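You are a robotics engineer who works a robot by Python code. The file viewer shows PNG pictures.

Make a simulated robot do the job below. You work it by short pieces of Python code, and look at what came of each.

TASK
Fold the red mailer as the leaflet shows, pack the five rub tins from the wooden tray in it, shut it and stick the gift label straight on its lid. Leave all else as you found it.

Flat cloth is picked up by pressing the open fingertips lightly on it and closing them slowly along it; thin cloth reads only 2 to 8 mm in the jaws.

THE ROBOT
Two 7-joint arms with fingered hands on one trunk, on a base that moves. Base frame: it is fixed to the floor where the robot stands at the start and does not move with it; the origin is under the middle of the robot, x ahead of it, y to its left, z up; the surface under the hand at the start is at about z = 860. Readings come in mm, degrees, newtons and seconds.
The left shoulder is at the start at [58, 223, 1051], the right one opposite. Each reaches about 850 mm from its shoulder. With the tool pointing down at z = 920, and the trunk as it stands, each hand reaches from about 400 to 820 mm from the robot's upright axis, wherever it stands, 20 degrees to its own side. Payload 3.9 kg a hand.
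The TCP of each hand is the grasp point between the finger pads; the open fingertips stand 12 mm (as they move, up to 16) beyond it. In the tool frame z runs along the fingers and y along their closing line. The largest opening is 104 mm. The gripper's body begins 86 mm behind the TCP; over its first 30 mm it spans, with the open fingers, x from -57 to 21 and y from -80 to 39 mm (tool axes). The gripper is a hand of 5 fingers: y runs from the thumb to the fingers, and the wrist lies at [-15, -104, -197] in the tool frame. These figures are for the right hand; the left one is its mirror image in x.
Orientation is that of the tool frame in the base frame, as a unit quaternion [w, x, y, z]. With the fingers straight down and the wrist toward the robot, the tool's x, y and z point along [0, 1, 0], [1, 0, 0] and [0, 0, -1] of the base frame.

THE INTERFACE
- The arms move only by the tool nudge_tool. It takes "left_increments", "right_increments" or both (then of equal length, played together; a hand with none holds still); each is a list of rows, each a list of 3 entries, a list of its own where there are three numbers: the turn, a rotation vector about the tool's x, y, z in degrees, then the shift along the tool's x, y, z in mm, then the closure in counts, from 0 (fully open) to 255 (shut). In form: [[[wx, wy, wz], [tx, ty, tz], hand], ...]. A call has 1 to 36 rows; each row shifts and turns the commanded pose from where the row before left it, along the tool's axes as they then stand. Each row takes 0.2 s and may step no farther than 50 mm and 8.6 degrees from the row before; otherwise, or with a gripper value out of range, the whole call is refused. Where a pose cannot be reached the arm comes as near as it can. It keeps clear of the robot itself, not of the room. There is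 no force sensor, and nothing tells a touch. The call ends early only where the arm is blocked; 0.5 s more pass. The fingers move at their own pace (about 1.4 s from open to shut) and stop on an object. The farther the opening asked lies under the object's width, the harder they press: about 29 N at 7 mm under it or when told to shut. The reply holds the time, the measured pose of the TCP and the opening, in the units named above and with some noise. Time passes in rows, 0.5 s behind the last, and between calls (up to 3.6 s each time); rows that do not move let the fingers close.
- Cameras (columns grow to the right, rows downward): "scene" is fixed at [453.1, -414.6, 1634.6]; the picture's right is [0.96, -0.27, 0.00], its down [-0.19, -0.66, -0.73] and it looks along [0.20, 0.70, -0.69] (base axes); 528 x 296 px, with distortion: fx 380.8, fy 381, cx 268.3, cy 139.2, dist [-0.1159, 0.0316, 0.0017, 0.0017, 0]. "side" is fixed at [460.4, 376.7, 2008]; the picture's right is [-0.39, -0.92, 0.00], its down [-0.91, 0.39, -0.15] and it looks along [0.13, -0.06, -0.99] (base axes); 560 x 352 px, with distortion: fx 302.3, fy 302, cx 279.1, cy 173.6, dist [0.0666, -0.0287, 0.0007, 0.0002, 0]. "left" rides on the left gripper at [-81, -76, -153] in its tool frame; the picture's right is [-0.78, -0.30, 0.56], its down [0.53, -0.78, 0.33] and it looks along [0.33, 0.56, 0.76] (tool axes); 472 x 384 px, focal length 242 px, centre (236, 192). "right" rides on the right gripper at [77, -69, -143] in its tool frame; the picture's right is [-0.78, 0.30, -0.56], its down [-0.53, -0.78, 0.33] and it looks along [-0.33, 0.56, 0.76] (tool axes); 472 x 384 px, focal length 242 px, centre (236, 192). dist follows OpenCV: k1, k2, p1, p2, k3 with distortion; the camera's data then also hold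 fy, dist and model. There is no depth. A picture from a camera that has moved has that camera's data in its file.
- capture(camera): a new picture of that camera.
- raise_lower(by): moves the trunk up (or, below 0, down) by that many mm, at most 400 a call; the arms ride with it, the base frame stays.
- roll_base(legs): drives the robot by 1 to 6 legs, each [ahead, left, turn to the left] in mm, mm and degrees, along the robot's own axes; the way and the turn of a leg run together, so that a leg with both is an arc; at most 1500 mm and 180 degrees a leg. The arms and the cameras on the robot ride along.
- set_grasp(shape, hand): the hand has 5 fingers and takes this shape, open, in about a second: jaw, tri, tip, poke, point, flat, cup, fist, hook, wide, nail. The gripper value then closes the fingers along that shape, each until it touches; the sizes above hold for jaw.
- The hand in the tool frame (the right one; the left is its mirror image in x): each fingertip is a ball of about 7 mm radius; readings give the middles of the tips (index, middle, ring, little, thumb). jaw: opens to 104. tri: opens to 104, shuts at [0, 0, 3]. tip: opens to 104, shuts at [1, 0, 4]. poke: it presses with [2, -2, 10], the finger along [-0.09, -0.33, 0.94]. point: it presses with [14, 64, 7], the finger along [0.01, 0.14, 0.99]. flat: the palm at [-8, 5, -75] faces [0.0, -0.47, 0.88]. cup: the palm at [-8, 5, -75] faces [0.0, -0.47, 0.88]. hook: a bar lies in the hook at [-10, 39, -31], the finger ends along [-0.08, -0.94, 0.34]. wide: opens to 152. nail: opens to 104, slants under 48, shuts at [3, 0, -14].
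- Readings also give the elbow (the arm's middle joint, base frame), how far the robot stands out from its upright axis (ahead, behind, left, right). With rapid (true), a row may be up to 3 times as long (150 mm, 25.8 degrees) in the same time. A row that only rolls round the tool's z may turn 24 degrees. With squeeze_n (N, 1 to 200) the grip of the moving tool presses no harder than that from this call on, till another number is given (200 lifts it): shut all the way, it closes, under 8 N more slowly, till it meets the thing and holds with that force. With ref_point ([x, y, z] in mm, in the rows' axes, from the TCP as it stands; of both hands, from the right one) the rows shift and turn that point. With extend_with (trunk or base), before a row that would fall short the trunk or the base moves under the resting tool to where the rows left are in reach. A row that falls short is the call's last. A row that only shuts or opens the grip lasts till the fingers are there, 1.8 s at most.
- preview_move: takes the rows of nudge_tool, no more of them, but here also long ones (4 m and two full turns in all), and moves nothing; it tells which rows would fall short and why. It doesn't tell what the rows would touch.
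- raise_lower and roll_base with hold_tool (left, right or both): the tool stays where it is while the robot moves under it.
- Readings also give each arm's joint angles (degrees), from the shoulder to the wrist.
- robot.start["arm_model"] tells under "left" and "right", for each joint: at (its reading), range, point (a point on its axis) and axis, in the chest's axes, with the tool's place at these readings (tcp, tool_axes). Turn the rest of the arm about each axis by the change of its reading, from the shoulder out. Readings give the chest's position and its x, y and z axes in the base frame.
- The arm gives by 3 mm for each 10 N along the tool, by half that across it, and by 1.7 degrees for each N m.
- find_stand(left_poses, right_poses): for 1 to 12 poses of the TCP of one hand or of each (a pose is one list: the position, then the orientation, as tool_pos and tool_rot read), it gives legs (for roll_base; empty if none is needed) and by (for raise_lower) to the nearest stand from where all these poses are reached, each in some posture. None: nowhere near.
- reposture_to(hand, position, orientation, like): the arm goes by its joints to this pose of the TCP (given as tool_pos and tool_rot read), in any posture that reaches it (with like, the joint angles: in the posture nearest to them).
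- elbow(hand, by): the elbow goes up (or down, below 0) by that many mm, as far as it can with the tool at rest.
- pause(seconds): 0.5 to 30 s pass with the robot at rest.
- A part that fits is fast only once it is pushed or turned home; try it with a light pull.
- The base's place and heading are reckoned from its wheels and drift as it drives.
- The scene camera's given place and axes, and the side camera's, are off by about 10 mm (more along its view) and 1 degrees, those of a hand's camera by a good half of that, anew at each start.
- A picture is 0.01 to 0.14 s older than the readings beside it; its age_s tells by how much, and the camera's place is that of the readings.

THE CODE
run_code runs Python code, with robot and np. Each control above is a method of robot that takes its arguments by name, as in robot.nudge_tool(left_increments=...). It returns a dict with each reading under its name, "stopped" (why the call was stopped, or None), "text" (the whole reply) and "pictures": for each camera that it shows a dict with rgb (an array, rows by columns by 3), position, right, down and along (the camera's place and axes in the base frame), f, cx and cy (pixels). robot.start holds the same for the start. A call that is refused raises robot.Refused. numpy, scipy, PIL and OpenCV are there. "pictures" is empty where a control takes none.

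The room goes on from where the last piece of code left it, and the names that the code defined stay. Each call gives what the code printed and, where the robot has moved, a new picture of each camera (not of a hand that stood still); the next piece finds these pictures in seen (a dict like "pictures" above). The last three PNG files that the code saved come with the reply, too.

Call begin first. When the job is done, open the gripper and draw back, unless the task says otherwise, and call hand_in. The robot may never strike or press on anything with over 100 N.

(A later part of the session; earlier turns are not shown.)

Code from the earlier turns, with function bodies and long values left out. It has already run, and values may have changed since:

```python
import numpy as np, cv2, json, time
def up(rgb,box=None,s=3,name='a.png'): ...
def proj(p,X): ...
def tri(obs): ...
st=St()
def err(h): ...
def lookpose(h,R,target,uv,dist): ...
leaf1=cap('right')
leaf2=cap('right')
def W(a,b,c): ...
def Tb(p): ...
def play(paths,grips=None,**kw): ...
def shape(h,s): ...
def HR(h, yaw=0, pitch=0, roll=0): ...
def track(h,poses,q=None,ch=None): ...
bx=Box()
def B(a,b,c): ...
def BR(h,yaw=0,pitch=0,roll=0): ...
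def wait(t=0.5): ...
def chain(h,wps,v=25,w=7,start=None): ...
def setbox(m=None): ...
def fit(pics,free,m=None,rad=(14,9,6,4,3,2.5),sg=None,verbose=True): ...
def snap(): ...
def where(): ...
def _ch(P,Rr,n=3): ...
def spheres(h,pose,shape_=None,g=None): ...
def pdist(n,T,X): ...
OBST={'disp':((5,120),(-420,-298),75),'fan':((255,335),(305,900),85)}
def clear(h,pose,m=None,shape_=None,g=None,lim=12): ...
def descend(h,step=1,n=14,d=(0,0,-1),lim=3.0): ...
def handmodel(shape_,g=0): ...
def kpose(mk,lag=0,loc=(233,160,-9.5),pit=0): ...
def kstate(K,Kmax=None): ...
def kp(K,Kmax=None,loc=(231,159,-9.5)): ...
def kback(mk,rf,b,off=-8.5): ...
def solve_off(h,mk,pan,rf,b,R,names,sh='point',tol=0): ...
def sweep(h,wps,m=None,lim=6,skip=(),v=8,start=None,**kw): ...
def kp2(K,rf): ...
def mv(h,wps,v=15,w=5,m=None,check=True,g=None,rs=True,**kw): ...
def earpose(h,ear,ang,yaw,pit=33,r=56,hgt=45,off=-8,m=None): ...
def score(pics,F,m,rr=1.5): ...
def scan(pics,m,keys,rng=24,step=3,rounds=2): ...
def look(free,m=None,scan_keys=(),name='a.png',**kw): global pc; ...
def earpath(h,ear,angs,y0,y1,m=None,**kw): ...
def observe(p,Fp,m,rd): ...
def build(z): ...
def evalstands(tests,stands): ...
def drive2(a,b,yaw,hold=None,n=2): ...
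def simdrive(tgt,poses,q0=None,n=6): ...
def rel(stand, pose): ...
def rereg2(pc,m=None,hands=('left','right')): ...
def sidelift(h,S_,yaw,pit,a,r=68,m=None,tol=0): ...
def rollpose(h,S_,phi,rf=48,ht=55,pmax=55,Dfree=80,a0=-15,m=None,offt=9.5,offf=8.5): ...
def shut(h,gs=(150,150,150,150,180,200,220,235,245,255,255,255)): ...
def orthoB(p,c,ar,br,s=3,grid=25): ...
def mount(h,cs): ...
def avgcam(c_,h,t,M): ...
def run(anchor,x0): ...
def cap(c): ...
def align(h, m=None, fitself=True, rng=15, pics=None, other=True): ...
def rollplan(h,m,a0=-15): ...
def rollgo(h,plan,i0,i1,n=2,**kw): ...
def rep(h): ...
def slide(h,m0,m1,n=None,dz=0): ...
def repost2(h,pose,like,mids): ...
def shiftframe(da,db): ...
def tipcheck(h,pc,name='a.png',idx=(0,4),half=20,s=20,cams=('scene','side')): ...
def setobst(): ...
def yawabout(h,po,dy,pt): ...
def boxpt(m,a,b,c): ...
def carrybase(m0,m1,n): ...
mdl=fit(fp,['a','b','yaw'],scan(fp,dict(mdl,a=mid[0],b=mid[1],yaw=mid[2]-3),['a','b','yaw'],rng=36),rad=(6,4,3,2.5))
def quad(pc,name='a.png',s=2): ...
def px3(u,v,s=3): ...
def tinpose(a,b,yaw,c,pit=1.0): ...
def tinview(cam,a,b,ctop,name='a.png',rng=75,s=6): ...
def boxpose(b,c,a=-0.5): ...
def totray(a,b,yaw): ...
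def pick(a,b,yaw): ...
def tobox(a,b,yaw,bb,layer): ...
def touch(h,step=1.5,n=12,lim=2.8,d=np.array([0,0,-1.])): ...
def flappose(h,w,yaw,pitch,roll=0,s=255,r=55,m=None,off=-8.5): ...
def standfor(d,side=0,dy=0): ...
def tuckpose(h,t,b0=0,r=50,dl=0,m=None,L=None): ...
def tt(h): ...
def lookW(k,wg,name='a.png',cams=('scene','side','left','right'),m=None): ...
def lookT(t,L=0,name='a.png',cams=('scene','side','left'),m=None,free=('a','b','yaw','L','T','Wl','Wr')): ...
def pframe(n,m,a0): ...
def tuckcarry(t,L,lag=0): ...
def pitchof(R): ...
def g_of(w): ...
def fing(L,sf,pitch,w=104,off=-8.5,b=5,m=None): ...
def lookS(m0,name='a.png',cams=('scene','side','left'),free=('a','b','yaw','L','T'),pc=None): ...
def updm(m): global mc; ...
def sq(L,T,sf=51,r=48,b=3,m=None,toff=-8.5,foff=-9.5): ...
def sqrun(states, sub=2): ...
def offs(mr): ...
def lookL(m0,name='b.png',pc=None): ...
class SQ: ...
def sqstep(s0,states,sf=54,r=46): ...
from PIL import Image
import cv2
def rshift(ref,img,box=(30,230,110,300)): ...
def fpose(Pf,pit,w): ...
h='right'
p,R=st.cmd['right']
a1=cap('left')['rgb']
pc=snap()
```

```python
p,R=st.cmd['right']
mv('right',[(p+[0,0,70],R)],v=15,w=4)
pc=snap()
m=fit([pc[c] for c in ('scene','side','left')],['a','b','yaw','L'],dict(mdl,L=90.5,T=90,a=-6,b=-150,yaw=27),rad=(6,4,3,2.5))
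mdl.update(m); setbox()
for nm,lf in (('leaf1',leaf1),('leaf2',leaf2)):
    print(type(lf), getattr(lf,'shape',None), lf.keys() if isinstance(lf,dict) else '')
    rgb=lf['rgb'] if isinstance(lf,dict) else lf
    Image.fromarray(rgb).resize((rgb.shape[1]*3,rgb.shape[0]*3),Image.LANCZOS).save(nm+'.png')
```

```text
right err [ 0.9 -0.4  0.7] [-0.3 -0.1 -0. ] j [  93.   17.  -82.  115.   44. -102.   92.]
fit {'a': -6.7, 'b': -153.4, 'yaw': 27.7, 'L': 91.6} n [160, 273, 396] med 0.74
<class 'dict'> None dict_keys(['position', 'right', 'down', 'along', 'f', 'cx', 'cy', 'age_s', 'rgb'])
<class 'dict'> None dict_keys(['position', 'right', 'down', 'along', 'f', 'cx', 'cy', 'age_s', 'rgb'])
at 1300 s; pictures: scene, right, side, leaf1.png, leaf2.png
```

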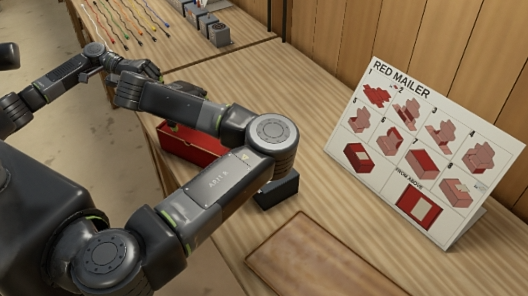

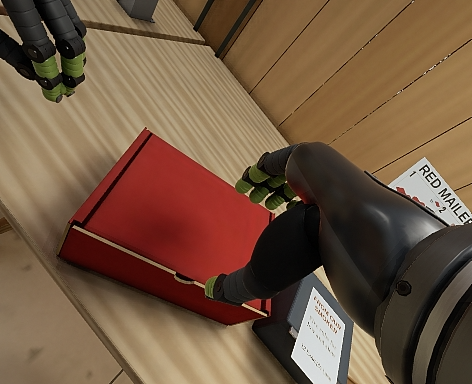

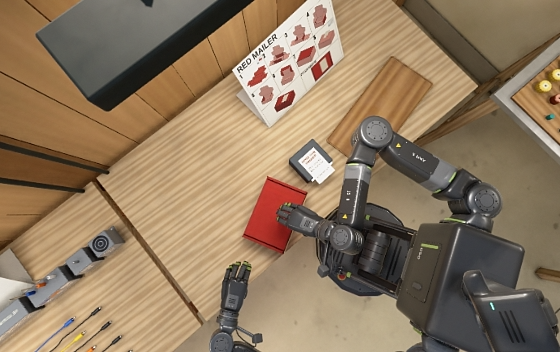

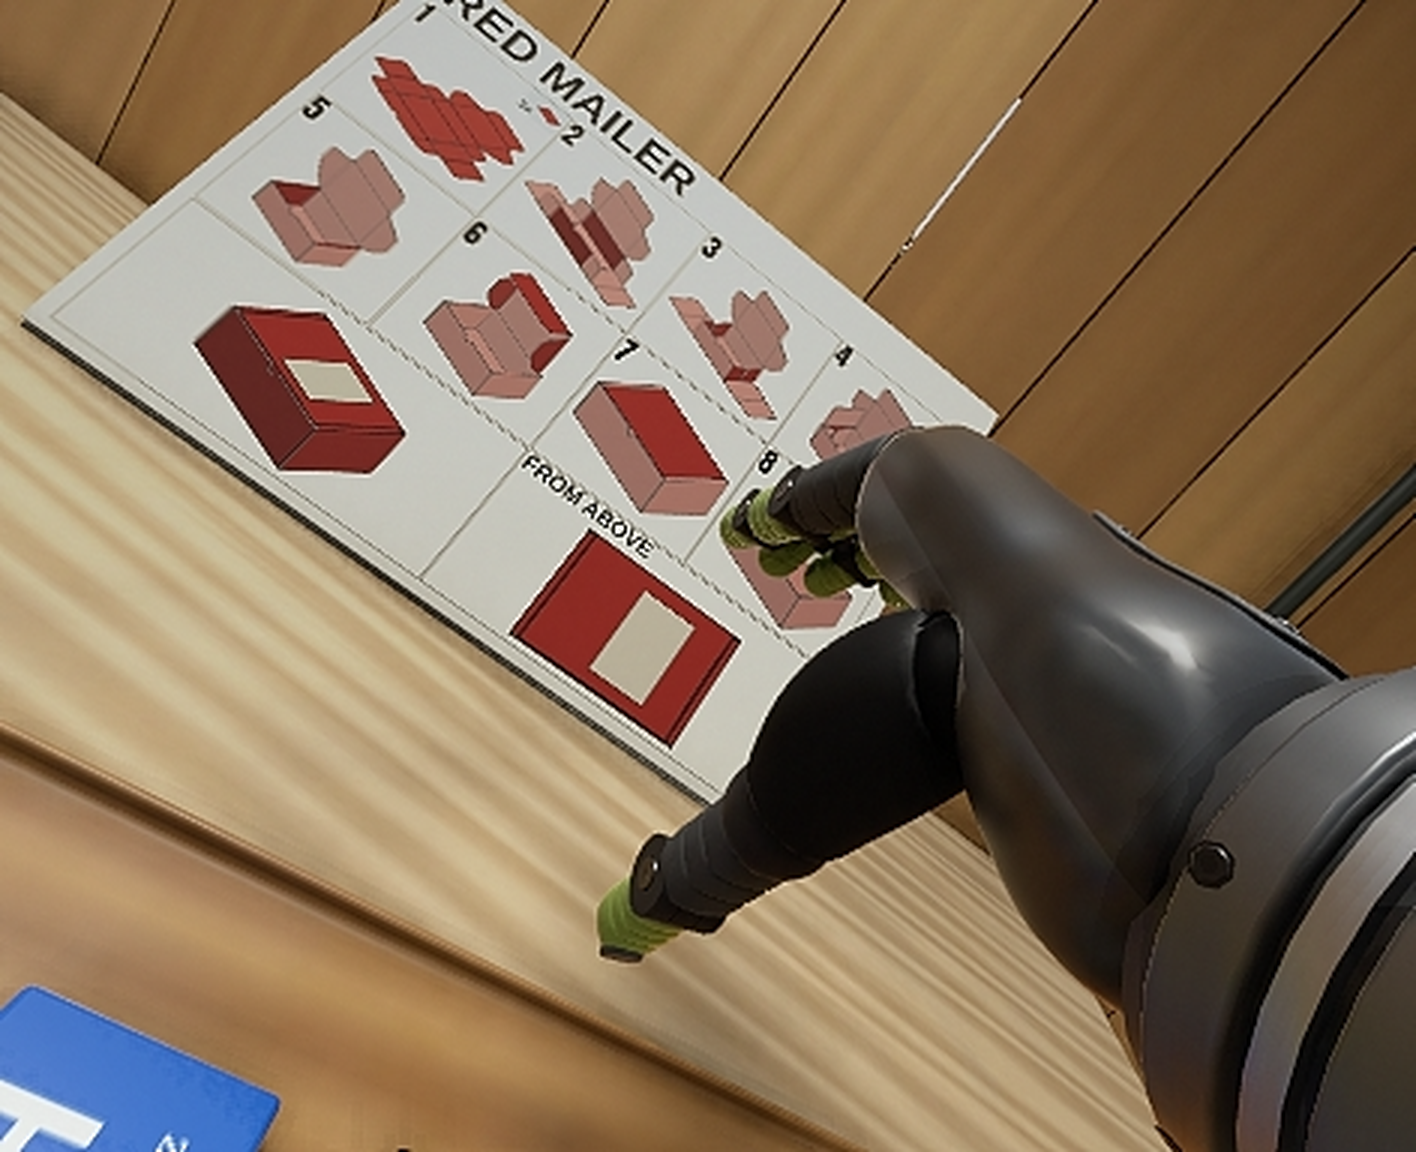

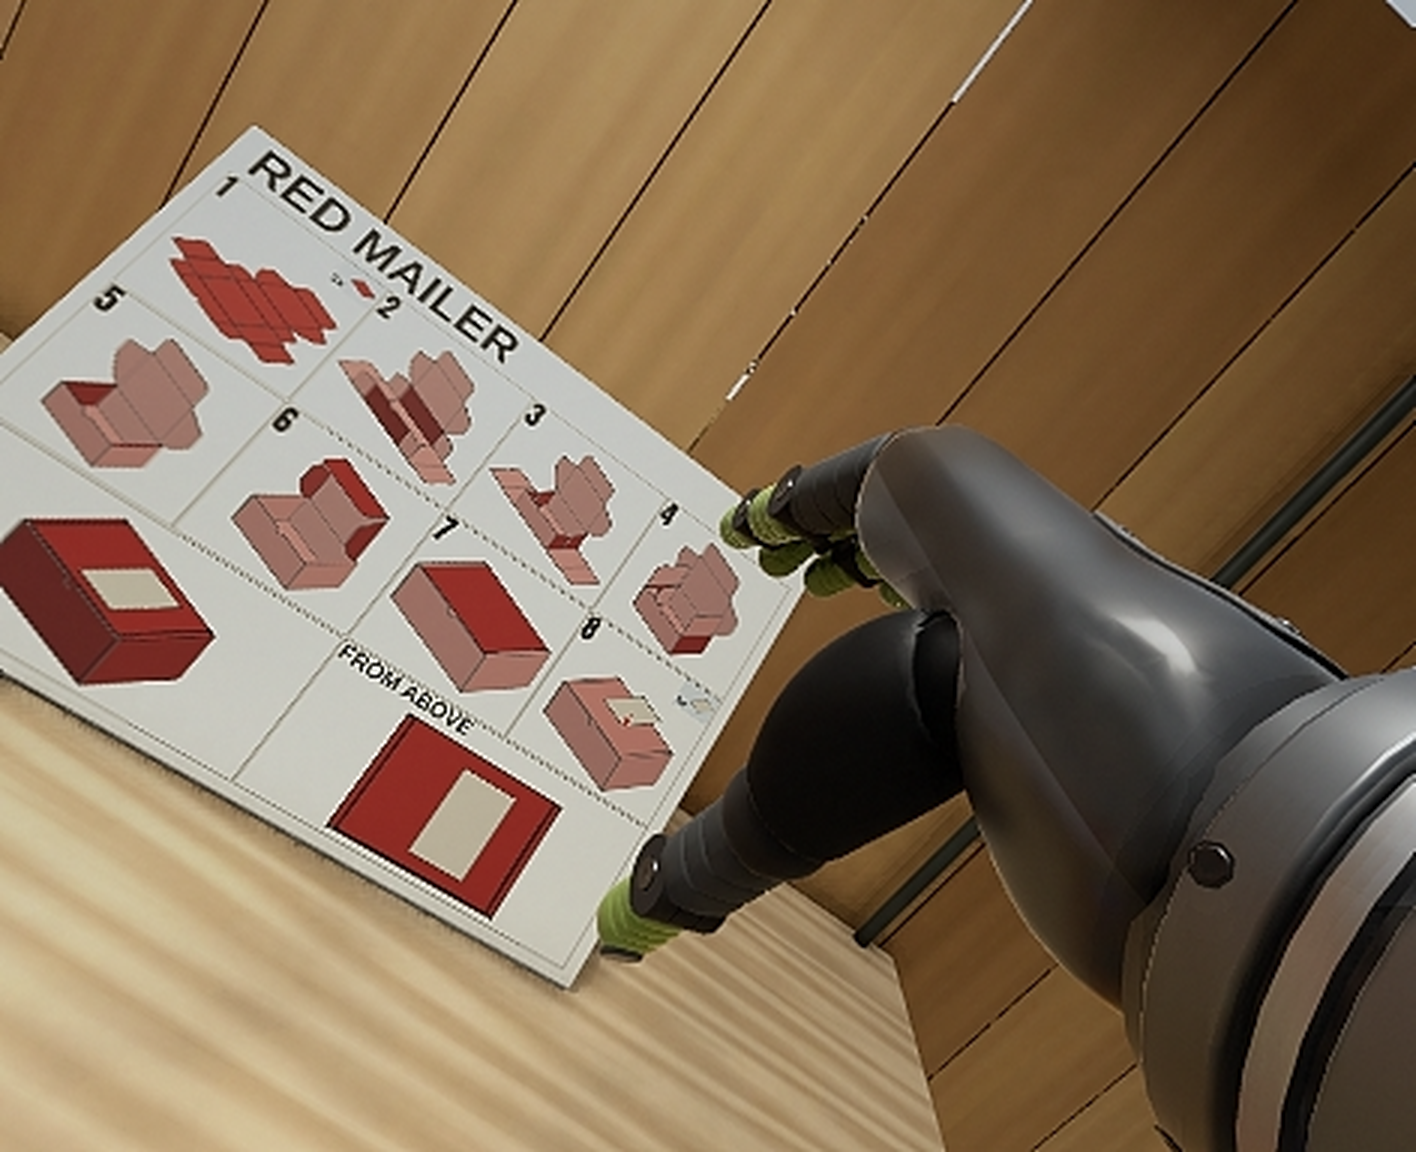

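```python
outs=[]
for lf,cs in ((leaf1,[(590,528),(741,641),(673,747),(510,633)]),(leaf2,[(411,713),(562,806),(492,917),(329,826)])):
    src=(np.array(cs,np.float32)+0.5)/3-0.5; s=3.0; M=30
    dst=np.array([(0,0),(221,0),(221,151),(0,151)],np.float32)*s+M
    H=cv2.getPerspectiveTransform(src,dst); im=cv2.warpPerspective(lf['rgb'],H,(int(221*s+2*M),int(151*s+2*M)),flags=cv2.INTER_CUBIC)
    g=im[...,1].astype(float)
    def edges(prof):
        lo=np.percentile(prof,10); hi=np.percentile(prof,90); t=(lo+hi)/2; x=np.where(np.diff((prof>t).astype(int))!=0)[0]; return ((x+.5-M)/s).round(1)
    print('x',edges(g[200:300].mean(0)),'y',edges(g[:,380:470].mean(1)))
    outs.append(im)
Image.fromarray(np.hstack(outs)).save('z.png')
up(leaf2['rgb'],(170,205,250,275),12,'b.png')
```

```text
x [ -1.2  91.5 163.8 220.2] y [ -0.5  21.2 132.5 153.5]
x [ -3.8  91.2 164.5 221.2] y [  0.5  22.2 132.5 153.5]
at 1300 s; pictures: z.png, b.png
```

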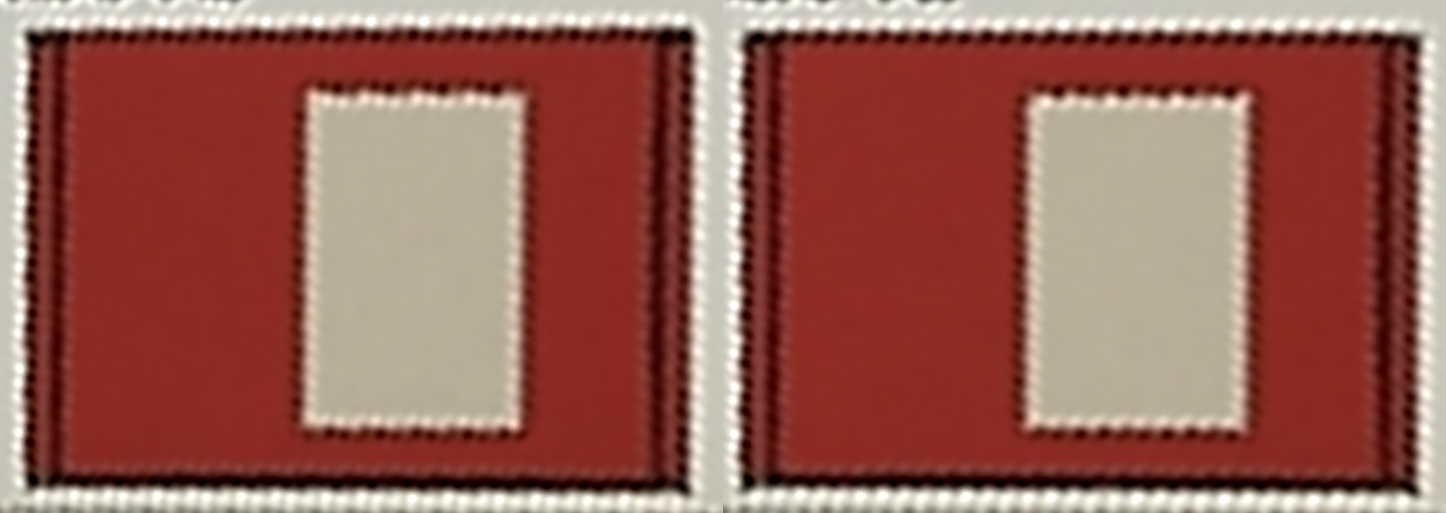

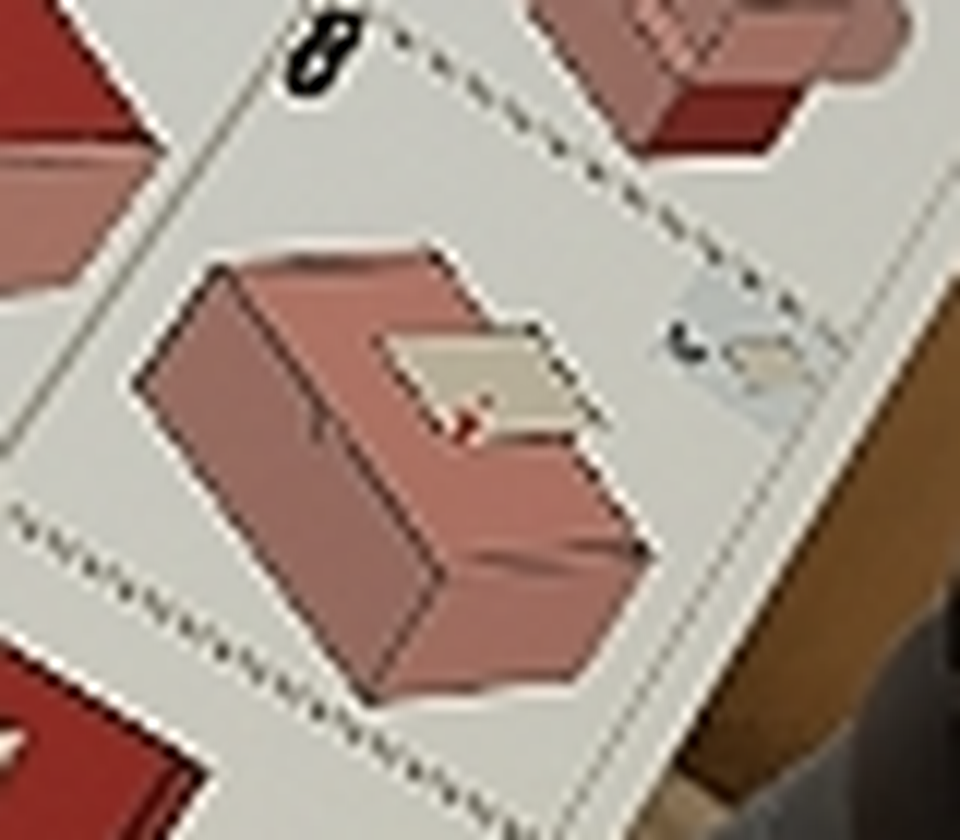

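```python
print(OBST)
tgt=W(15,-375,75)
for yaw,pit in [(28,12),(20,20),(10,20),(10,35),(0,35),(28,35),(45,20),(45,35)]:
    R=HR('right',yaw,pit)
    for uv in [(130,200)]:
        po=lookpose('right',R,tgt,uv,210)
        po=po if isinstance(po,tuple) else (po,R)
        P_=chain('right',[po],v=20,w=6); wst,mm,q=track('right',P_)
        print(yaw,pit,uv,Tb(po[0]).round(),'cam',Tb(po[0]+R@np.array([77,-69,-143.])).round(),round(wst,1),round(mm),np.round(q),clear('right',po,lim=25))
print(where())
```

```text
{'disp': ((np.float64(-7.49175044300905), np.float64(103.50824955699095)), (np.float64(-416.12597940892016), np.float64(-294.12597940892016)), 75), 'fan': ((np.float64(244.50824955699096), np.float64(324.50824955699096)), (np.float64(308.87402059107984), np.float64(903.8740205910799)), 85), 'label': ((np.float64(-42.49175044300905), np.float64(-0.4917504430090496)), (np.float64(-401.12597940892016), np.float64(-308.12597940892016)), 78)}
28 12 (130, 200) [  33. -449.  126.] cam [ -89. -427.  251.] 0.0 6 [ 80.  79. -76. 138.  45. -69.  67.] {}
20 20 (130, 200) [  16. -454.  123.] cam [-117. -420.  234.] 19.1 2 [ 48.  72. -47. 142.  29. -81.  72.] {}
10 20 (130, 200) [   2. -453.  123.] cam [-123. -396.  234.] 27.8 2 [  35.   48.  -29.  142.   16. -108.   61.] {}
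10 35 (130, 200) [  -9. -455.  114.] cam [-159. -403.  192.] 54.9 2 [  1. -20.   3. 142. -25. -63.  -4.] {}
0 35 (130, 200) [ -22. -449.  114.] cam [-161. -372.  192.] 39.5 2 [ 117.   25. -143.  142.   35. -113.  153.] {}
28 35 (130, 200) [  17. -458.  114.] cam [-142. -455.  192.] 34.5 2 [ 22.  84. -41. 142.  -5. -54.  89.] {}
45 20 (130, 200) [  49. -446.  123.] cam [ -86. -472.  234.] 0.0 7 [ 67.  87. -69. 133.  46. -41.  49.] {}
45 35 (130, 200) [  41. -454.  114.] cam [-111. -497.  192.] 2.1 2 [ 47.  94. -66. 137.  -7. -28.  92.] {}
[-470.8 -409.    28.4]
at 1300 s; pictures: none, as the robot has not moved
```

```python
tests=[('right',(W(-25,-375,75),HR('right',0,75))),('right',(W(-25,-375,75),HR('right',0,90))),('right',(W(-60,-375,130),HR('right',0,75))),
 ('right',(B(-50,-19,100),BR('right',0,75))),('right',(B(-50,-19,100),BR('right',0,55))),('right',(B(-100,-19,110),BR('right',0,75))),
 ('left',(B(35,-19,88),BR('left',60,25))),('left',(B(35,-19,88),BR('left',45,25))),('right',(B(0,-19,88),BR('right',0,20)))]
stands=[(a,b,y,hh) for hh in (100,20) for a in (-580,-660) for b in (-200,-300,-400) for y in (0,15,28)]
evalstands(tests,stands)
```

```text
(-580, -200, 0, 100) [(39, 105), (43, 92), (24, 120), (28, 103), (31, 113), (30, 114), (49, 95), (45, 99), (45, 96)]
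(-580, -200, 15, 100) [(29, 115), (42, 102), (15, 129), (29, 114), (19, 125), (20, 124), (36, 79), (34, 84), (33, 111)]
(-580, -200, 28, 100) [(22, 122), (30, 109), (9, 135), (22, 122), (10, 134), (13, 131), (19, 63), (18, 70), (22, 122)]
(-580, -300, 0, 100) [(43, 101), (44, 87), (30, 114), (12, 93), (35, 104), (15, 105), (48, 96), (42, 102), (30, 84)]
(-580, -300, 15, 100) [(33, 111), (43, 98), (20, 124), (39, 105), (29, 115), (28, 116), (47, 80), (46, 87), (45, 99)]
(-580, -300, 28, 100) [(25, 119), (38, 106), (12, 132), (30, 114), (19, 125), (20, 124), (28, 63), (29, 72), (33, 111)]
(-580, -400, 0, 100) [(31, 90), (30, 76), (33, 103), (19, 78), (22, 88), (24, 91), (53, 91), (44, 100), (12, 64)]
(-580, -400, 15, 100) [(42, 101), (40, 89), (30, 114), (31, 90), (35, 101), (35, 102), (55, 75), (57, 85), (32, 82)]
(-580, -400, 28, 100) [(34, 110), (43, 98), (22, 122), (42, 101), (33, 111), (33, 111), (33, 56), (37, 69), (40, 95)]
(-660, -200, 0, 100) [(46, 89), (35, 75), (39, 105), (31, 86), (43, 96), (32, 99), (48, 72), (45, 77), (39, 75)]
(-660, -200, 15, 100) [(43, 101), (41, 88), (28, 116), (34, 100), (34, 110), (33, 111), (24, 49), (23, 57), (52, 92)]
(-660, -200, 28, 100) [(34, 110), (38, 97), (20, 124), (34, 110), (24, 120), (25, 119), None, None, (39, 105)]
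(-660, -300, 0, 100) [(38, 84), (38, 69), (42, 100), (15, 76), (31, 87), (15, 91), (58, 73), (58, 81), (23, 61)]
(-660, -300, 15, 100) [(47, 97), (48, 84), (32, 112), (18, 91), (43, 101), (38, 103), (33, 50), (35, 61), (45, 80)]
(-660, -300, 28, 100) [(37, 107), (41, 94), (23, 121), (42, 102), (32, 112), (31, 113), None, (12, 36), (49, 95)]
(-660, -400, 0, 100) [(27, 73), (24, 56), (30, 89), (12, 58), (18, 71), (11, 76), (65, 68), (66, 78), (2, 32)]
(-660, -400, 15, 100) [(41, 88), (40, 74), (42, 102), (29, 76), (34, 86), (32, 90), (37, 43), (43, 58), (28, 61)]
(-660, -400, 28, 100) [(45, 99), (46, 86), (32, 112), (40, 89), (45, 99), (43, 101), None, (17, 28), (47, 79)]
(-580, -200, 0, 20) [(22, 122), (33, 111), (10, 134), (26, 118), (19, 125), (15, 129), (41, 103), (37, 107), (41, 103)]
(-580, -200, 15, 20) [(12, 132), (23, 121), None, (15, 129), (7, 137), (5, 139), (39, 88), (36, 92), (27, 117)]
(-580, -200, 28, 20) [(6, 138), (17, 127), None, (6, 138), None, None, (21, 73), (19, 78), (16, 128)]
(-580, -300, 0, 20) [(27, 117), (38, 106), (16, 128), (31, 108), (29, 115), (25, 119), (40, 104), (34, 110), (31, 91)]
(-580, -300, 15, 20) [(17, 127), (27, 117), (5, 139), (24, 120), (17, 127), (14, 130), (50, 89), (48, 96), (38, 106)]
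(-580, -300, 28, 20) [(8, 136), (19, 125), None, (14, 130), (7, 137), (5, 139), (31, 74), (31, 81), (26, 118)]
(-580, -400, 0, 20) [(32, 106), (33, 95), (28, 116), (20, 93), (22, 99), (24, 105), (44, 100), (36, 108), (14, 72)]
(-580, -400, 15, 20) [(27, 117), (37, 107), (17, 127), (33, 105), (32, 112), (28, 116), (59, 85), (50, 94), (34, 89)]
(-580, -400, 28, 20) [(18, 126), (28, 116), (7, 137), (28, 116), (21, 123), (19, 125), (38, 68), (40, 79), (33, 102)]
(-660, -200, 0, 20) [(38, 106), (26, 95), (25, 119), (32, 102), (35, 109), (30, 114), (51, 82), (49, 87), (41, 83)]
(-660, -200, 15, 20) [(26, 118), (37, 107), (14, 130), (29, 115), (22, 122), (18, 126), (28, 62), (27, 68), (44, 100)]
(-660, -200, 28, 20) [(18, 126), (29, 115), (6, 138), (19, 125), (12, 132), (10, 134), (6, 37), (7, 47), (32, 112)]
(-660, -300, 0, 20) [(41, 101), (41, 90), (30, 114), (23, 92), (35, 99), (31, 105), (61, 83), (54, 90), (26, 70)]
(-660, -300, 15, 20) [(30, 114), (41, 103), (18, 126), (38, 106), (31, 113), (26, 118), (38, 64), (39, 72), (48, 89)]
(-660, -300, 28, 20) [(21, 123), (31, 113), (9, 135), (27, 117), (20, 124), (16, 128), (15, 39), (18, 52), (42, 102)]
(-660, -400, 0, 20) [(30, 91), (29, 79), (31, 103), (18, 77), (21, 83), (22, 91), (66, 78), (56, 88), (7, 47)]
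(-660, -400, 15, 20) [(40, 104), (43, 94), (28, 116), (31, 92), (37, 99), (35, 105), (44, 58), (47, 70), (31, 71)]
(-660, -400, 28, 20) [(29, 115), (39, 105), (18, 126), (39, 105), (33, 111), (28, 116), (18, 28), (25, 48), (43, 87)]
at 1300 s; pictures: none, as the robot has not moved
```

```python
p,R=st.cmd['left']; mv('left',[(p+[0,0,90]+bx.R@np.array([0,20,0.]),R)],v=20,w=5)
drive2(-605,-335,12,n=1)
rep('right'); rep('left')
```

```text
left err [-1.5 -0.7 -0.7] [-0.1  0.1  0.1] j [ 68.  47. -45.  65. 138. -78. -72.]
stand [-607.7 -332.1   11.8] []
right err [ 0.7 -0.5 -0.4] w 76.5 tips [[-117.2, -2.3, 170.4], [-123.7, -17.8, 170.3], [-205.0, 19.9, 152.0]]
left err [ 0.8  0.4 -0.4] w 0.1 tips [[-29.4, 184.4, 198.3], [-16.3, 178.0, 199.9], [-23.1, 183.2, 202.1]]
at 1304 s; pictures: scene, right, left, side
```

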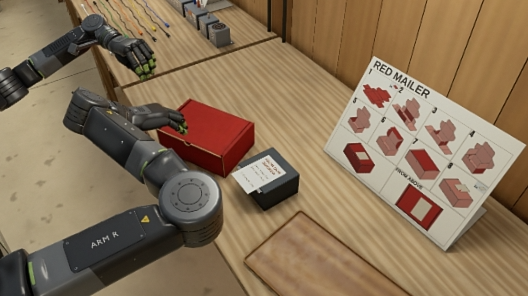

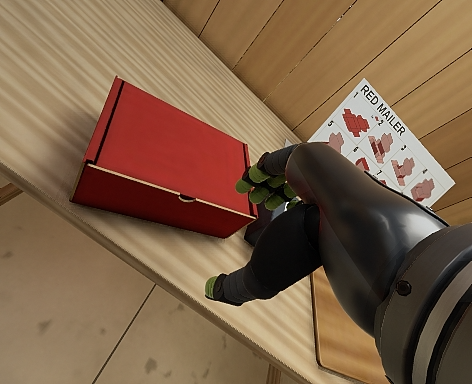

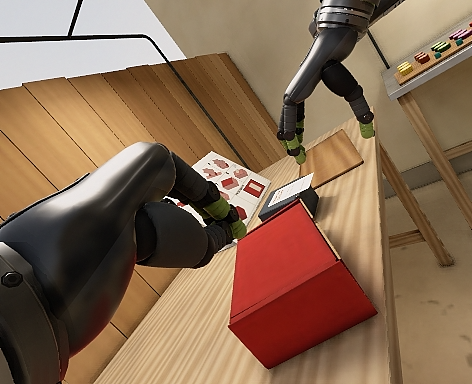

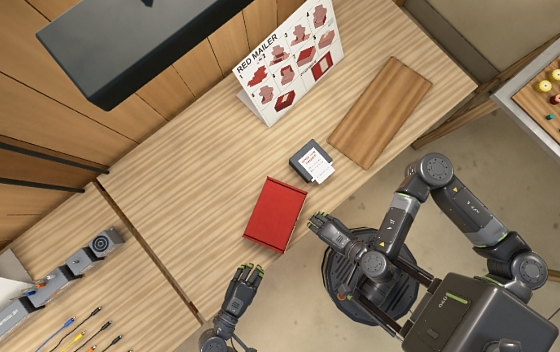

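```python
m=align('right'); mdl.update(m); setbox()
tgt=W(15,-375,75); V=[]
for yaw,pit,uv,d in [(10,20,(140,200),200),(0,50,(140,200),190),(0,75,(140,200),190)]:
    R=HR('right',yaw,pit); po=lookpose('right',R,tgt,uv,d)
    po=po if isinstance(po,tuple) else (po,R)
    P_=chain('right',[po],v=20,w=6); wst,mm,q=track('right',P_)
    print(yaw,pit,uv,Tb(po[0]).round(),'cam',Tb(po[0]+R@np.array([77,-69,-143.])).round(),round(wst,1),round(mm),np.round(q),clear('right',po,lim=30)); V.append(po)
print(sweep('right',V,lim=20))
```

```text
fit {'a': -17.0, 'b': -148.8, 'yaw': 27.1} n [405] med 0.48
fit {'a': -5.1, 'b': -153.2, 'yaw': 27.8} n [323, 334] med 0.51
fit {'a': -7.8, 'b': -151.4} n [394] med 1.08
fix [-7.9 -1.  -0.6] coff [-9.2  2.6  0. ]
10 20 (140, 200) [   5. -446.  113.] cam [-120. -390.  223.] 0.0 21 [ 75.  56. -75. 112.  31. -65.  67.] {'disp': (44.0, 9)}
0 50 (140, 200) [ -13. -444.   94.] cam [-167. -367.  133.] 0.0 18 [ 40.  48. -58. 119. -29. -72.  83.] {'disp': (36.2, 9), 'label': (34.7, 8)}
0 75 (140, 200) [ -19. -444.   80.] cam [-175. -367.   50.] 0.1 14 [ 18.  36. -43. 106. -79. -58. 102.] {'table': (27.0, 9), 'disp': (27.1, 9), 'label': (34.0, 6)}
{'label': (29.7, 9, 29), 'disp': (27.1, 9, 43)}
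at 1304 s; pictures: none, as the robot has not moved
```

```python
h='right'
V=[(W(0,-446,125),HR('right',10,20)),(W(-20,-450,105),HR('right',0,50)),(W(-45,-455,95),HR('right',0,72))]
print(sweep('right',V,lim=30))
LP=[]
for i,po in enumerate(V):
    mv('right',([(W(-60,-400,160),HR('right',10,18))] if i==0 else [])+[po],v=20,w=5); robot.pause(seconds=.5); P=cap('right'); LP.append(P)
    up(P['rgb'],(20,90,290,330),4,f'v{i}.png'); print(Tb(P['position']).round())
```

```text
{'label': (39.5, 9, 29)}
right err [0.6 1.7 0.1] [-0.3  0.1  0. ] j [ 85.  57. -84. 113.  33. -64.  71.]
[-145. -389.  243.]
right err [ 1.2 -0.8  0.5] [ 0.1 -0.   0.2] j [ 68.  55. -90. 122. -22. -81.  99.]
[-195. -372.  140.]
right err [0.2 0.2 0.1] [-0.2 -0.   0.2] j [ 58.  52. -97. 115. -56. -91. 111.]
[-220. -375.   63.]
at 1314 s; pictures: scene, right, side, v0.png, v1.png, v2.png
```

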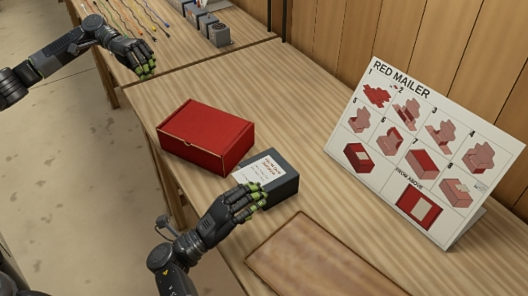

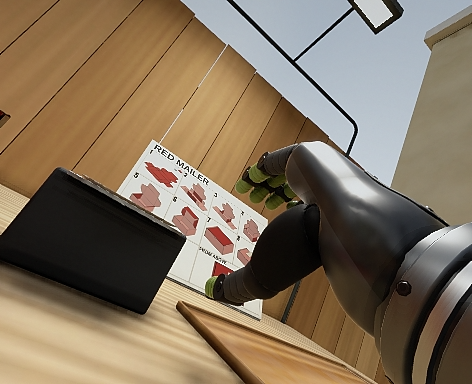

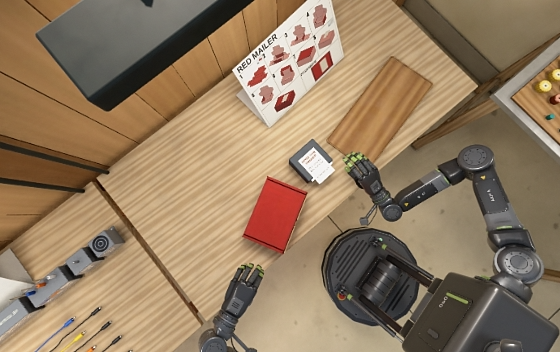

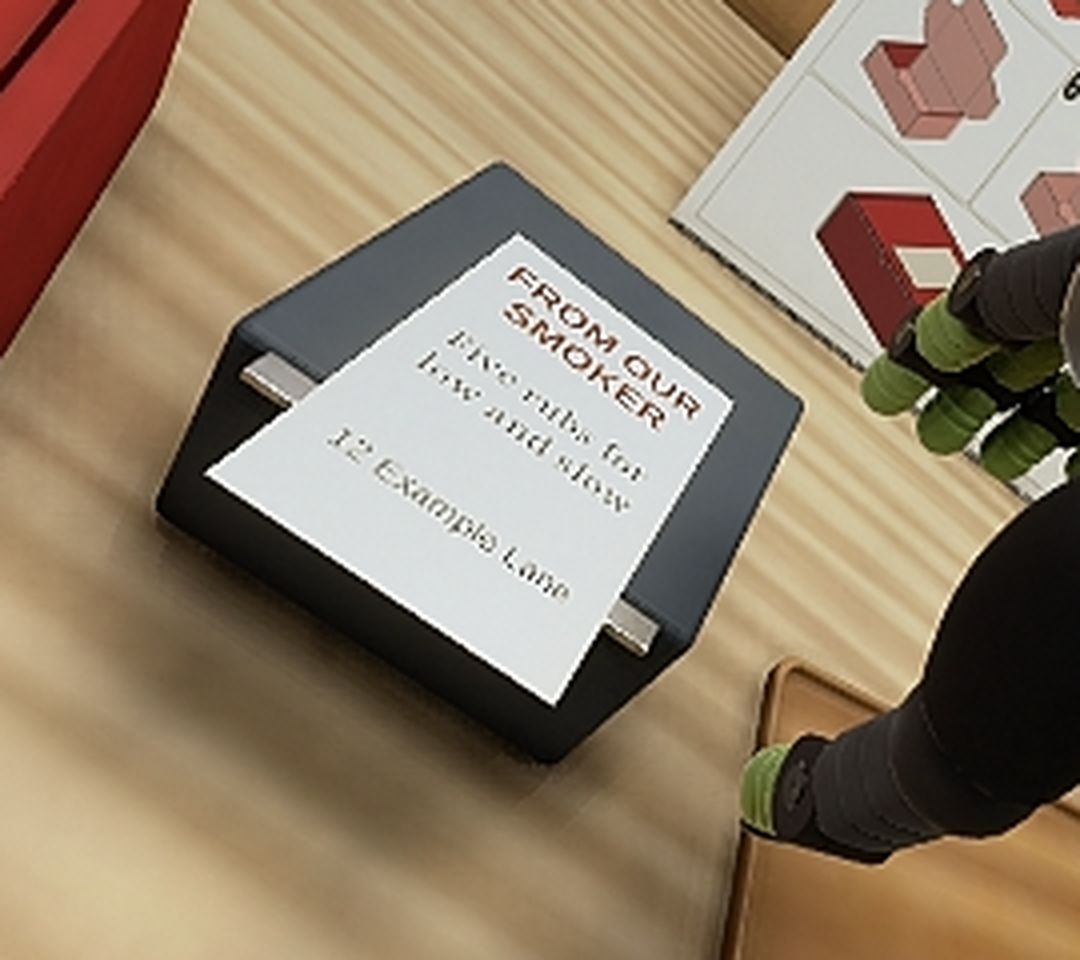

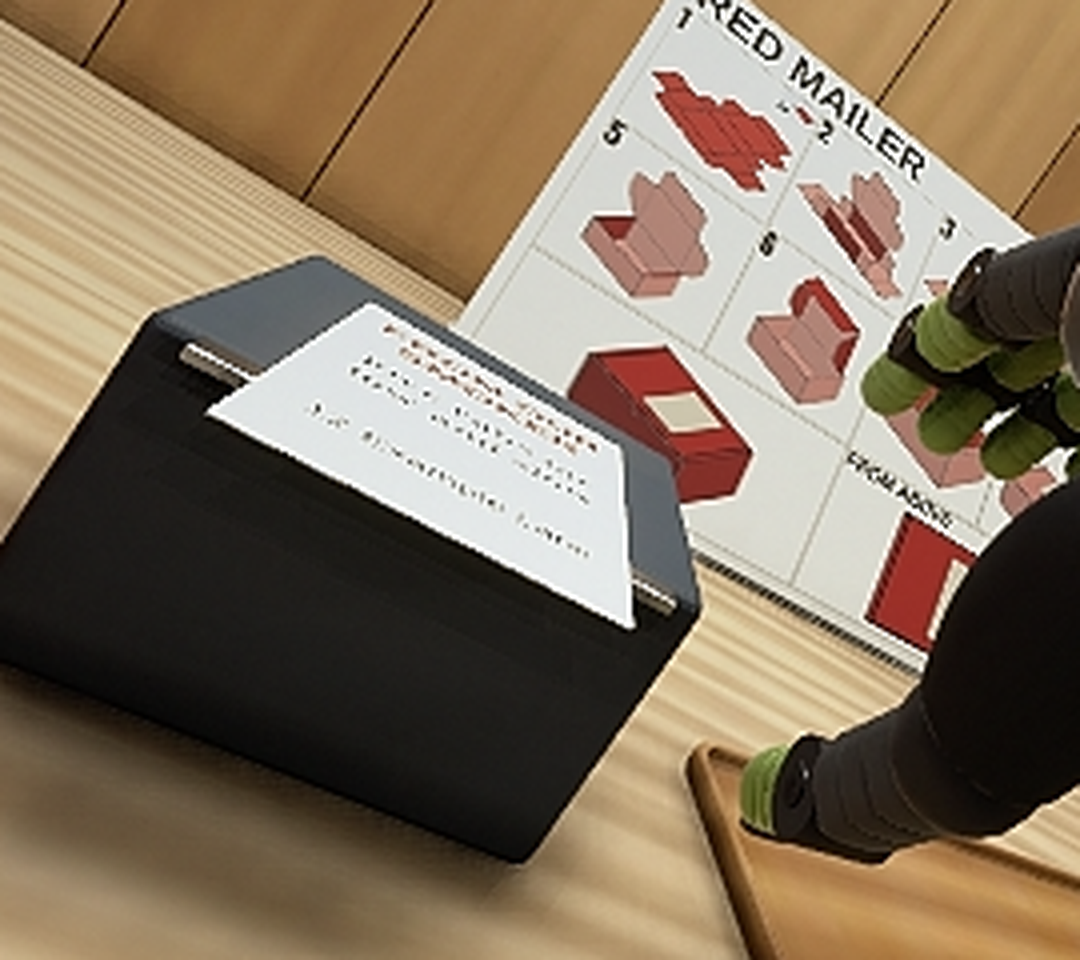

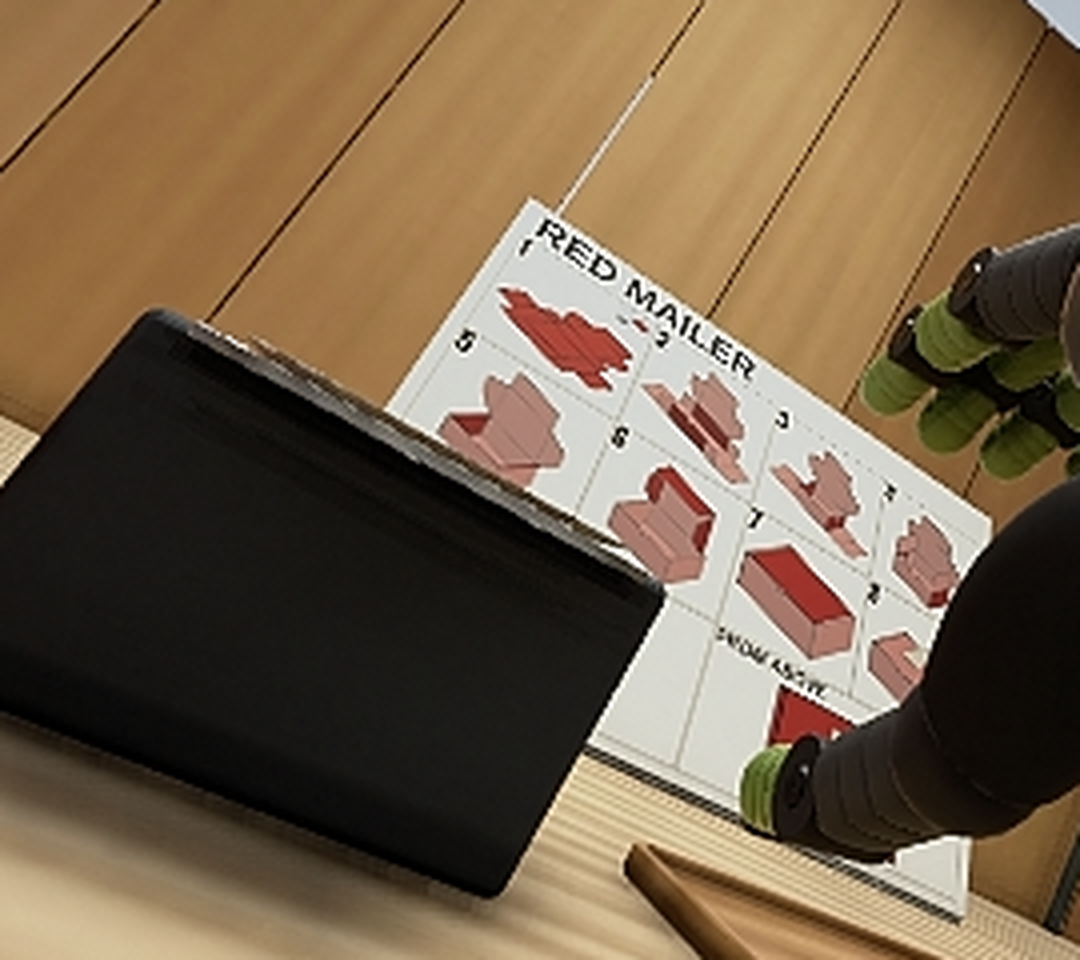

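```python
def z4(u,v): return np.array([20+(u+.5)/4-.5,90+(v+.5)/4-.5])
pts={'NL':[(204,474),(206,413),(250,339)],'NR':[(557,707),(635,630),(577,518)],'FR':[(737,402),(620,446)],'FL':[(519,232),(369,302)],
 'barL':[(241,372),(181,355)],'barR':[(645,652),(673,611)],'dNL':[(232,328),(153,314),(150,311)],'dNR':[(692,648),(700,610),(665,595)],'dFL':[(500,160),(318,254)],'dFR':[(805,405),(672,466)],'dbR':[(547,767),(522,865),(493,900)]}
LC={}
for k,v in pts.items():
    r=tri([(LP[i],z4(*uv)) for i,uv in enumerate(v)]); X=r[0] if isinstance(r,tuple) else r
    LC[k]=Tb(X); print(k,Tb(X).round(1),r[1] if isinstance(r,tuple) else '')
for a,b in [('NL','NR'),('FL','FR'),('NL','FL'),('NR','FR')]: print(a,b,np.linalg.norm(LC[a]-LC[b]).round(1),(LC[b]-LC[a]).round(1))
```

```text
NL [ -33.6 -343.    74.1] [0.8, 0.6, 0.4]
NR [ -32.4 -412.7   75.5] [4.2, 4.6, 8.7]
FR [  81.8 -414.6   74. ] [0.1, 0.1]
FL [  80.4 -339.7   72.9] [0.6, 0.6]
barL [  -8.4 -330.2   70.3] [0.8, 0.8]
barR [  -6.3 -428.3   71.4] [0.8, 0.8]
dNL [  -2.3 -322.1   71.9] [0.5, 0.5, 0.1]
dNR [   2.  -436.    71.9] [0.5, 0.6, 0.9]
dFL [ 103.  -319.8   71.6] [0.8, 0.8]
dFR [ 106.3 -434.4   71.3] [1.1, 1.1]
dbR [   1.  -435.6    2.6] [0.5, 1.0, 0.5]
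NL NR 69.8 [  1.2 -69.8   1.4]
FL FR 74.8 [  1.4 -74.8   1. ]
NL FL 114.1 [114.    3.2  -1.1]
NR FR 114.2 [114.2  -1.9  -1.5]
at 1314 s; pictures: none, as the robot has not moved
```

```python
X,r_=spheres('right',(np.zeros(3),np.eye(3)),'jaw',250)[:2]
for i,(x,r) in enumerate(zip(X,r_)): print(i,x.round(0),r,end=' | ')
print()
mv('right',[(W(-100,-420,120),HR('right',0,70))],v=20,w=5)
shape('right','tri')
p,R=st.cmd['right']
for g in (120,180,210,235,245,255):
    play({'right':[(p,R)]*2},{'right':[g]*2}); print(g,st.last['right_gripper_mm'] if 'right_gripper_mm' in st.last else '',tt('right').round(1).tolist())
print([k for k in st.last.keys()])
```

```text
0 [  3. -29. -88.] 15.0 | 1 [  2. -29. -75.] 13.666666666666668 | 2 [  2. -29. -63.] 12.333333333333334 | 3 [  1. -29. -50.] 11.0 | 4 [  1. -24. -40.] 10.333333333333334 | 5 [  0. -19. -29.] 9.666666666666668 | 6 [  0. -14. -19.] 9.0 | 7 [  0. -12. -12.] 8.5 | 8 [  0. -11.  -4.] 8.0 | 9 [ 0. -9.  3.] 7.5 | 10 [ 10.  29. -82.] 10.0 | 11 [  9.  26. -67.] 9.666666666666668 | 12 [  9.  24. -51.] 9.333333333333334 | 13 [  8.  21. -36.] 9.0 | 14 [  8.  19. -28.] 8.666666666666668 | 15 [  7.  16. -20.] 8.333333333333334 | 16 [  7.  13. -12.] 8.0 | 17 [ 7. 11. -7.] 7.666666666666667 | 18 [ 6. 10. -1.] 7.333333333333333 | 19 [6. 8. 4.] 7.0 | 20 [-10.  33. -84.] 10.0 | 21 [-10.  31. -68.] 9.666666666666668 | 22 [-10.  29. -52.] 9.333333333333334 | 23 [-10.  27. -36.] 9.0 | 24 [-10.  24. -28.] 8.666666666666668 | 25 [-11.  20. -20.] 8.333333333333334 | 26 [-11.  16. -12.] 8.0 | 27 [-11.  13.  -7.] 7.666666666666667 | 28 [-11.  11.  -1.] 7.333333333333333 | 29 [-11.   8.   4.] 7.0 | 30 [-28.  31. -84.] 10.0 | 31 [-28.  29. -69.] 9.666666666666668 | 32 [-28.  27. -53.] 9.333333333333334 | 33 [-28.  25. -38.] 9.0 | 34 [-28.  22.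 -31.] 8.666666666666668 | 35 [-28.  18. -23.] 8.333333333333334 | 36 [-28.  15. -16.] 8.0 | 37 [-28.  13. -11.] 7.666666666666667 | 38 [-28.  10.  -5.] 7.333333333333333 | 39 [-28.   8.   0.] 7.0 | 40 [-46.  27. -84.] 10.0 | 41 [-46.  25. -71.] 9.666666666666668 | 42 [-46.  23. -58.] 9.333333333333334 | 43 [-46.  21. -45.] 9.0 | 44 [-45.  19. -39.] 8.666666666666668 | 45 [-44.  16. -34.] 8.333333333333334 | 46 [-43.  13. -29.] 8.0 | 47 [-43.  11. -24.] 7.666666666666667 | 48 [-43.  10. -18.] 7.333333333333333 | 49 [-43.   8. -13.] 7.0 | 50 [   2.  -48. -122.] 16.0 | 51 [   3.  -34. -115.] 15.4 | 52 [   3.  -20. -108.] 14.8 | 53 [   4.   -6. -100.] 14.2 | 54 [  5.   8. -93.] 13.6 | 55 [  6.  22. -86.] 13.0 | 56 [ -11.  -48. -122.] 16.0 | 57 [ -11.  -34. -115.] 15.4 | 58 [ -11.  -20. -108.] 14.8 | 59 [ -10.   -6. -100.] 14.2 | 60 [-10.   8. -93.] 13.6 | 61 [-10.  22. -86.] 13.0 | 62 [ -24.  -48. -122.] 16.0 | 63 [ -24.  -34. -115.] 15.4 | 64 [ -25.  -20. -108.] 14.8 | 65 [ -25.   -6. -100.] 14.2 | 66 [-26.   8. -93.] 13.6 | 67 [-26.  22. -86.] 13.0 | 68 [ -37.  -48. -122.] 16.0 | 69 [ -38.  -34. -115.] 15.4 | 70 [ -39.  -20. -108.] 14.8 | 71 [ -40.   -6. -100.] 14.2 | 72 [-41.   8. -93.] 13.6 | 73 [-42.  22. -86.] 13.0 | 74 [ -15.  -68. -150.] 39.0 | 75 [ -15.  -85. -173.] 40.0 | 76 [ -15. -104. -197.] 50.0 | 77 [  25.  -70. -152.] 12.0 | 78 [  43.  -73. -154.] 15.333333333333332 | 79 [  62.  -75. -156.] 18.666666666666664 | 80 [  80.  -78. -158.] 22.0 | 
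right err [ 0.1 -0.4 -0.8] [ 0.1 -0.2  0.3] j [ 57.  48. -97. 126. -56. -99.  99.]
right tri [[8.3, 56.7, 3.3], [-9.4, 59.5, 4.6], [-25.1, -6.9, -50.0], [-37.0, -9.1, -55.9], [-0.4, -60.2, 1.4]] 97.8
120  [[8.7, 33.9, 4.0], [-8.7, 34.2, 4.6], [-24.1, -6.4, -55.7], [-36.7, -7.2, -61.8], [0.4, -35.4, 2.9]]
180  [[8.7, 23.7, 4.0], [-9.4, 21.7, 4.2], [-24.1, -6.4, -55.7], [-35.4, -8.4, -61.3], [0.6, -23.0, 2.7]]
210  [[8.5, 15.1, 3.4], [-8.4, 14.6, 3.1], [-24.1, -6.4, -55.7], [-36.9, -7.2, -62.4], [-0.7, -12.0, 2.1]]
235  [[9.1, 8.9, 2.4], [-9.4, 10.2, 3.5], [-25.8, -7.6, -55.9], [-35.8, -8.1, -61.9], [0.2, -9.3, 2.4]]
245  [[9.4, 8.5, 3.4], [-9.4, 9.3, 4.1], [-25.0, -7.1, -55.0], [-36.0, -9.4, -61.1], [0.4, -9.2, 2.7]]
255  [[9.0, 2.1, 2.8], [-9.2, 0.4, 2.4], [-24.9, -6.8, -59.2], [-36.2, -7.8, -65.0], [0.1, 1.3, 0.8]]
['stopped', 'text', 'time_s', 'left_tool_pos', 'left_tool_rot', 'left_gripper_width', 'left_shape', 'left_fingertips', 'left_joint angles', 'left_elbow', 'right_tool_pos', 'right_tool_rot', 'right_gripper_width', 'right_shape', 'right_fingertips', 'right_joint angles', 'right_elbow', "right joints allow a turn about the tool's z of", 'trunk travel left (down, up)', 'robot x, y, heading', 'stands out', 'chest position', 'chest axes', 'pictures']
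at 1325 s; pictures: scene, right, side
```

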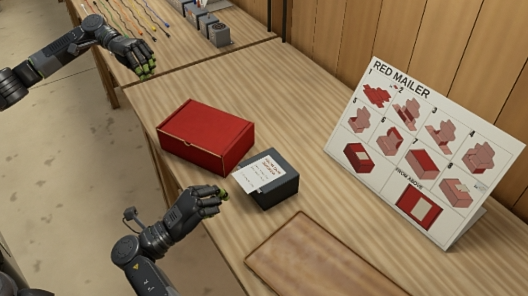

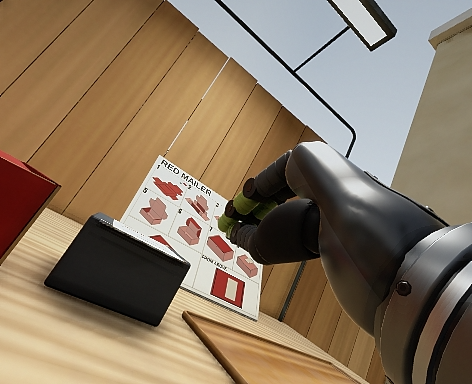

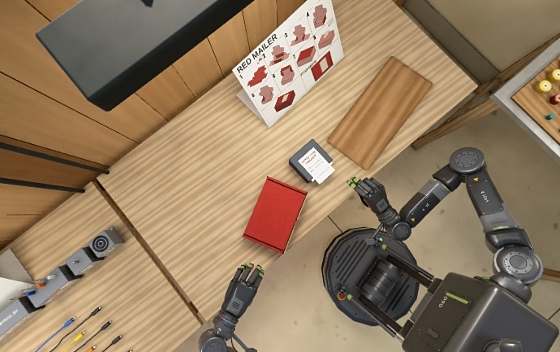

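```python
h='right'
OBST['disp']=((-1,106),(-437,-320),72); OBST['label']=((-33,0),(-416,-340),75)
p,R=st.cmd[h]; play({h:[(p,R)]*2},{h:[165]*2},squeeze_n=12)
RG=HR('right',1.2,72)
def pinchpose(a,b,c,R): return (W(a,b,c)-R@np.array([0,0,3.]),R)
pre=pinchpose(-55,-378.5,73.5,RG)
print(clear(h,pre,shape_='jaw',g=165,lim=25),clear(h,pinchpose(-23,-378,73.5,RG),shape_='jaw',g=165,lim=25))
mv(h,[pinchpose(-85,-379,80,RG),pre],v=10,w=4); robot.pause(seconds=.5)
P=cap('right'); LP.append(P); up(P['rgb'],(90,90,330,310),4,'z.png'); print(tt(h).round(1).tolist())
for k in ['NL','NR','FL','FR','barL']: print(k,((proj(P,W(*LC[k]))-[90,90]+.5)*4).round())
```

```text
{'label': (18.8, 29)} {'disp': (21.4, 29), 'label': (-7.5, 9)}
right err [-1.2 -0.7 -0. ] [-0.   0.3 -0.2] j [ 56.  38. -97. 110. -57. -95. 106.]
[[8.6, 25.1, 3.3], [-9.0, 24.5, 4.1], [-23.8, -6.9, -55.9], [-35.5, -9.7, -62.9], [-0.7, -27.1, 3.1]]
NL [405. 477.]
NR [660. 623.]
FL [302. 485.]
FR [498. 593.]
barL [321. 467.]
at 1330 s; pictures: scene, right, side, z.png
```

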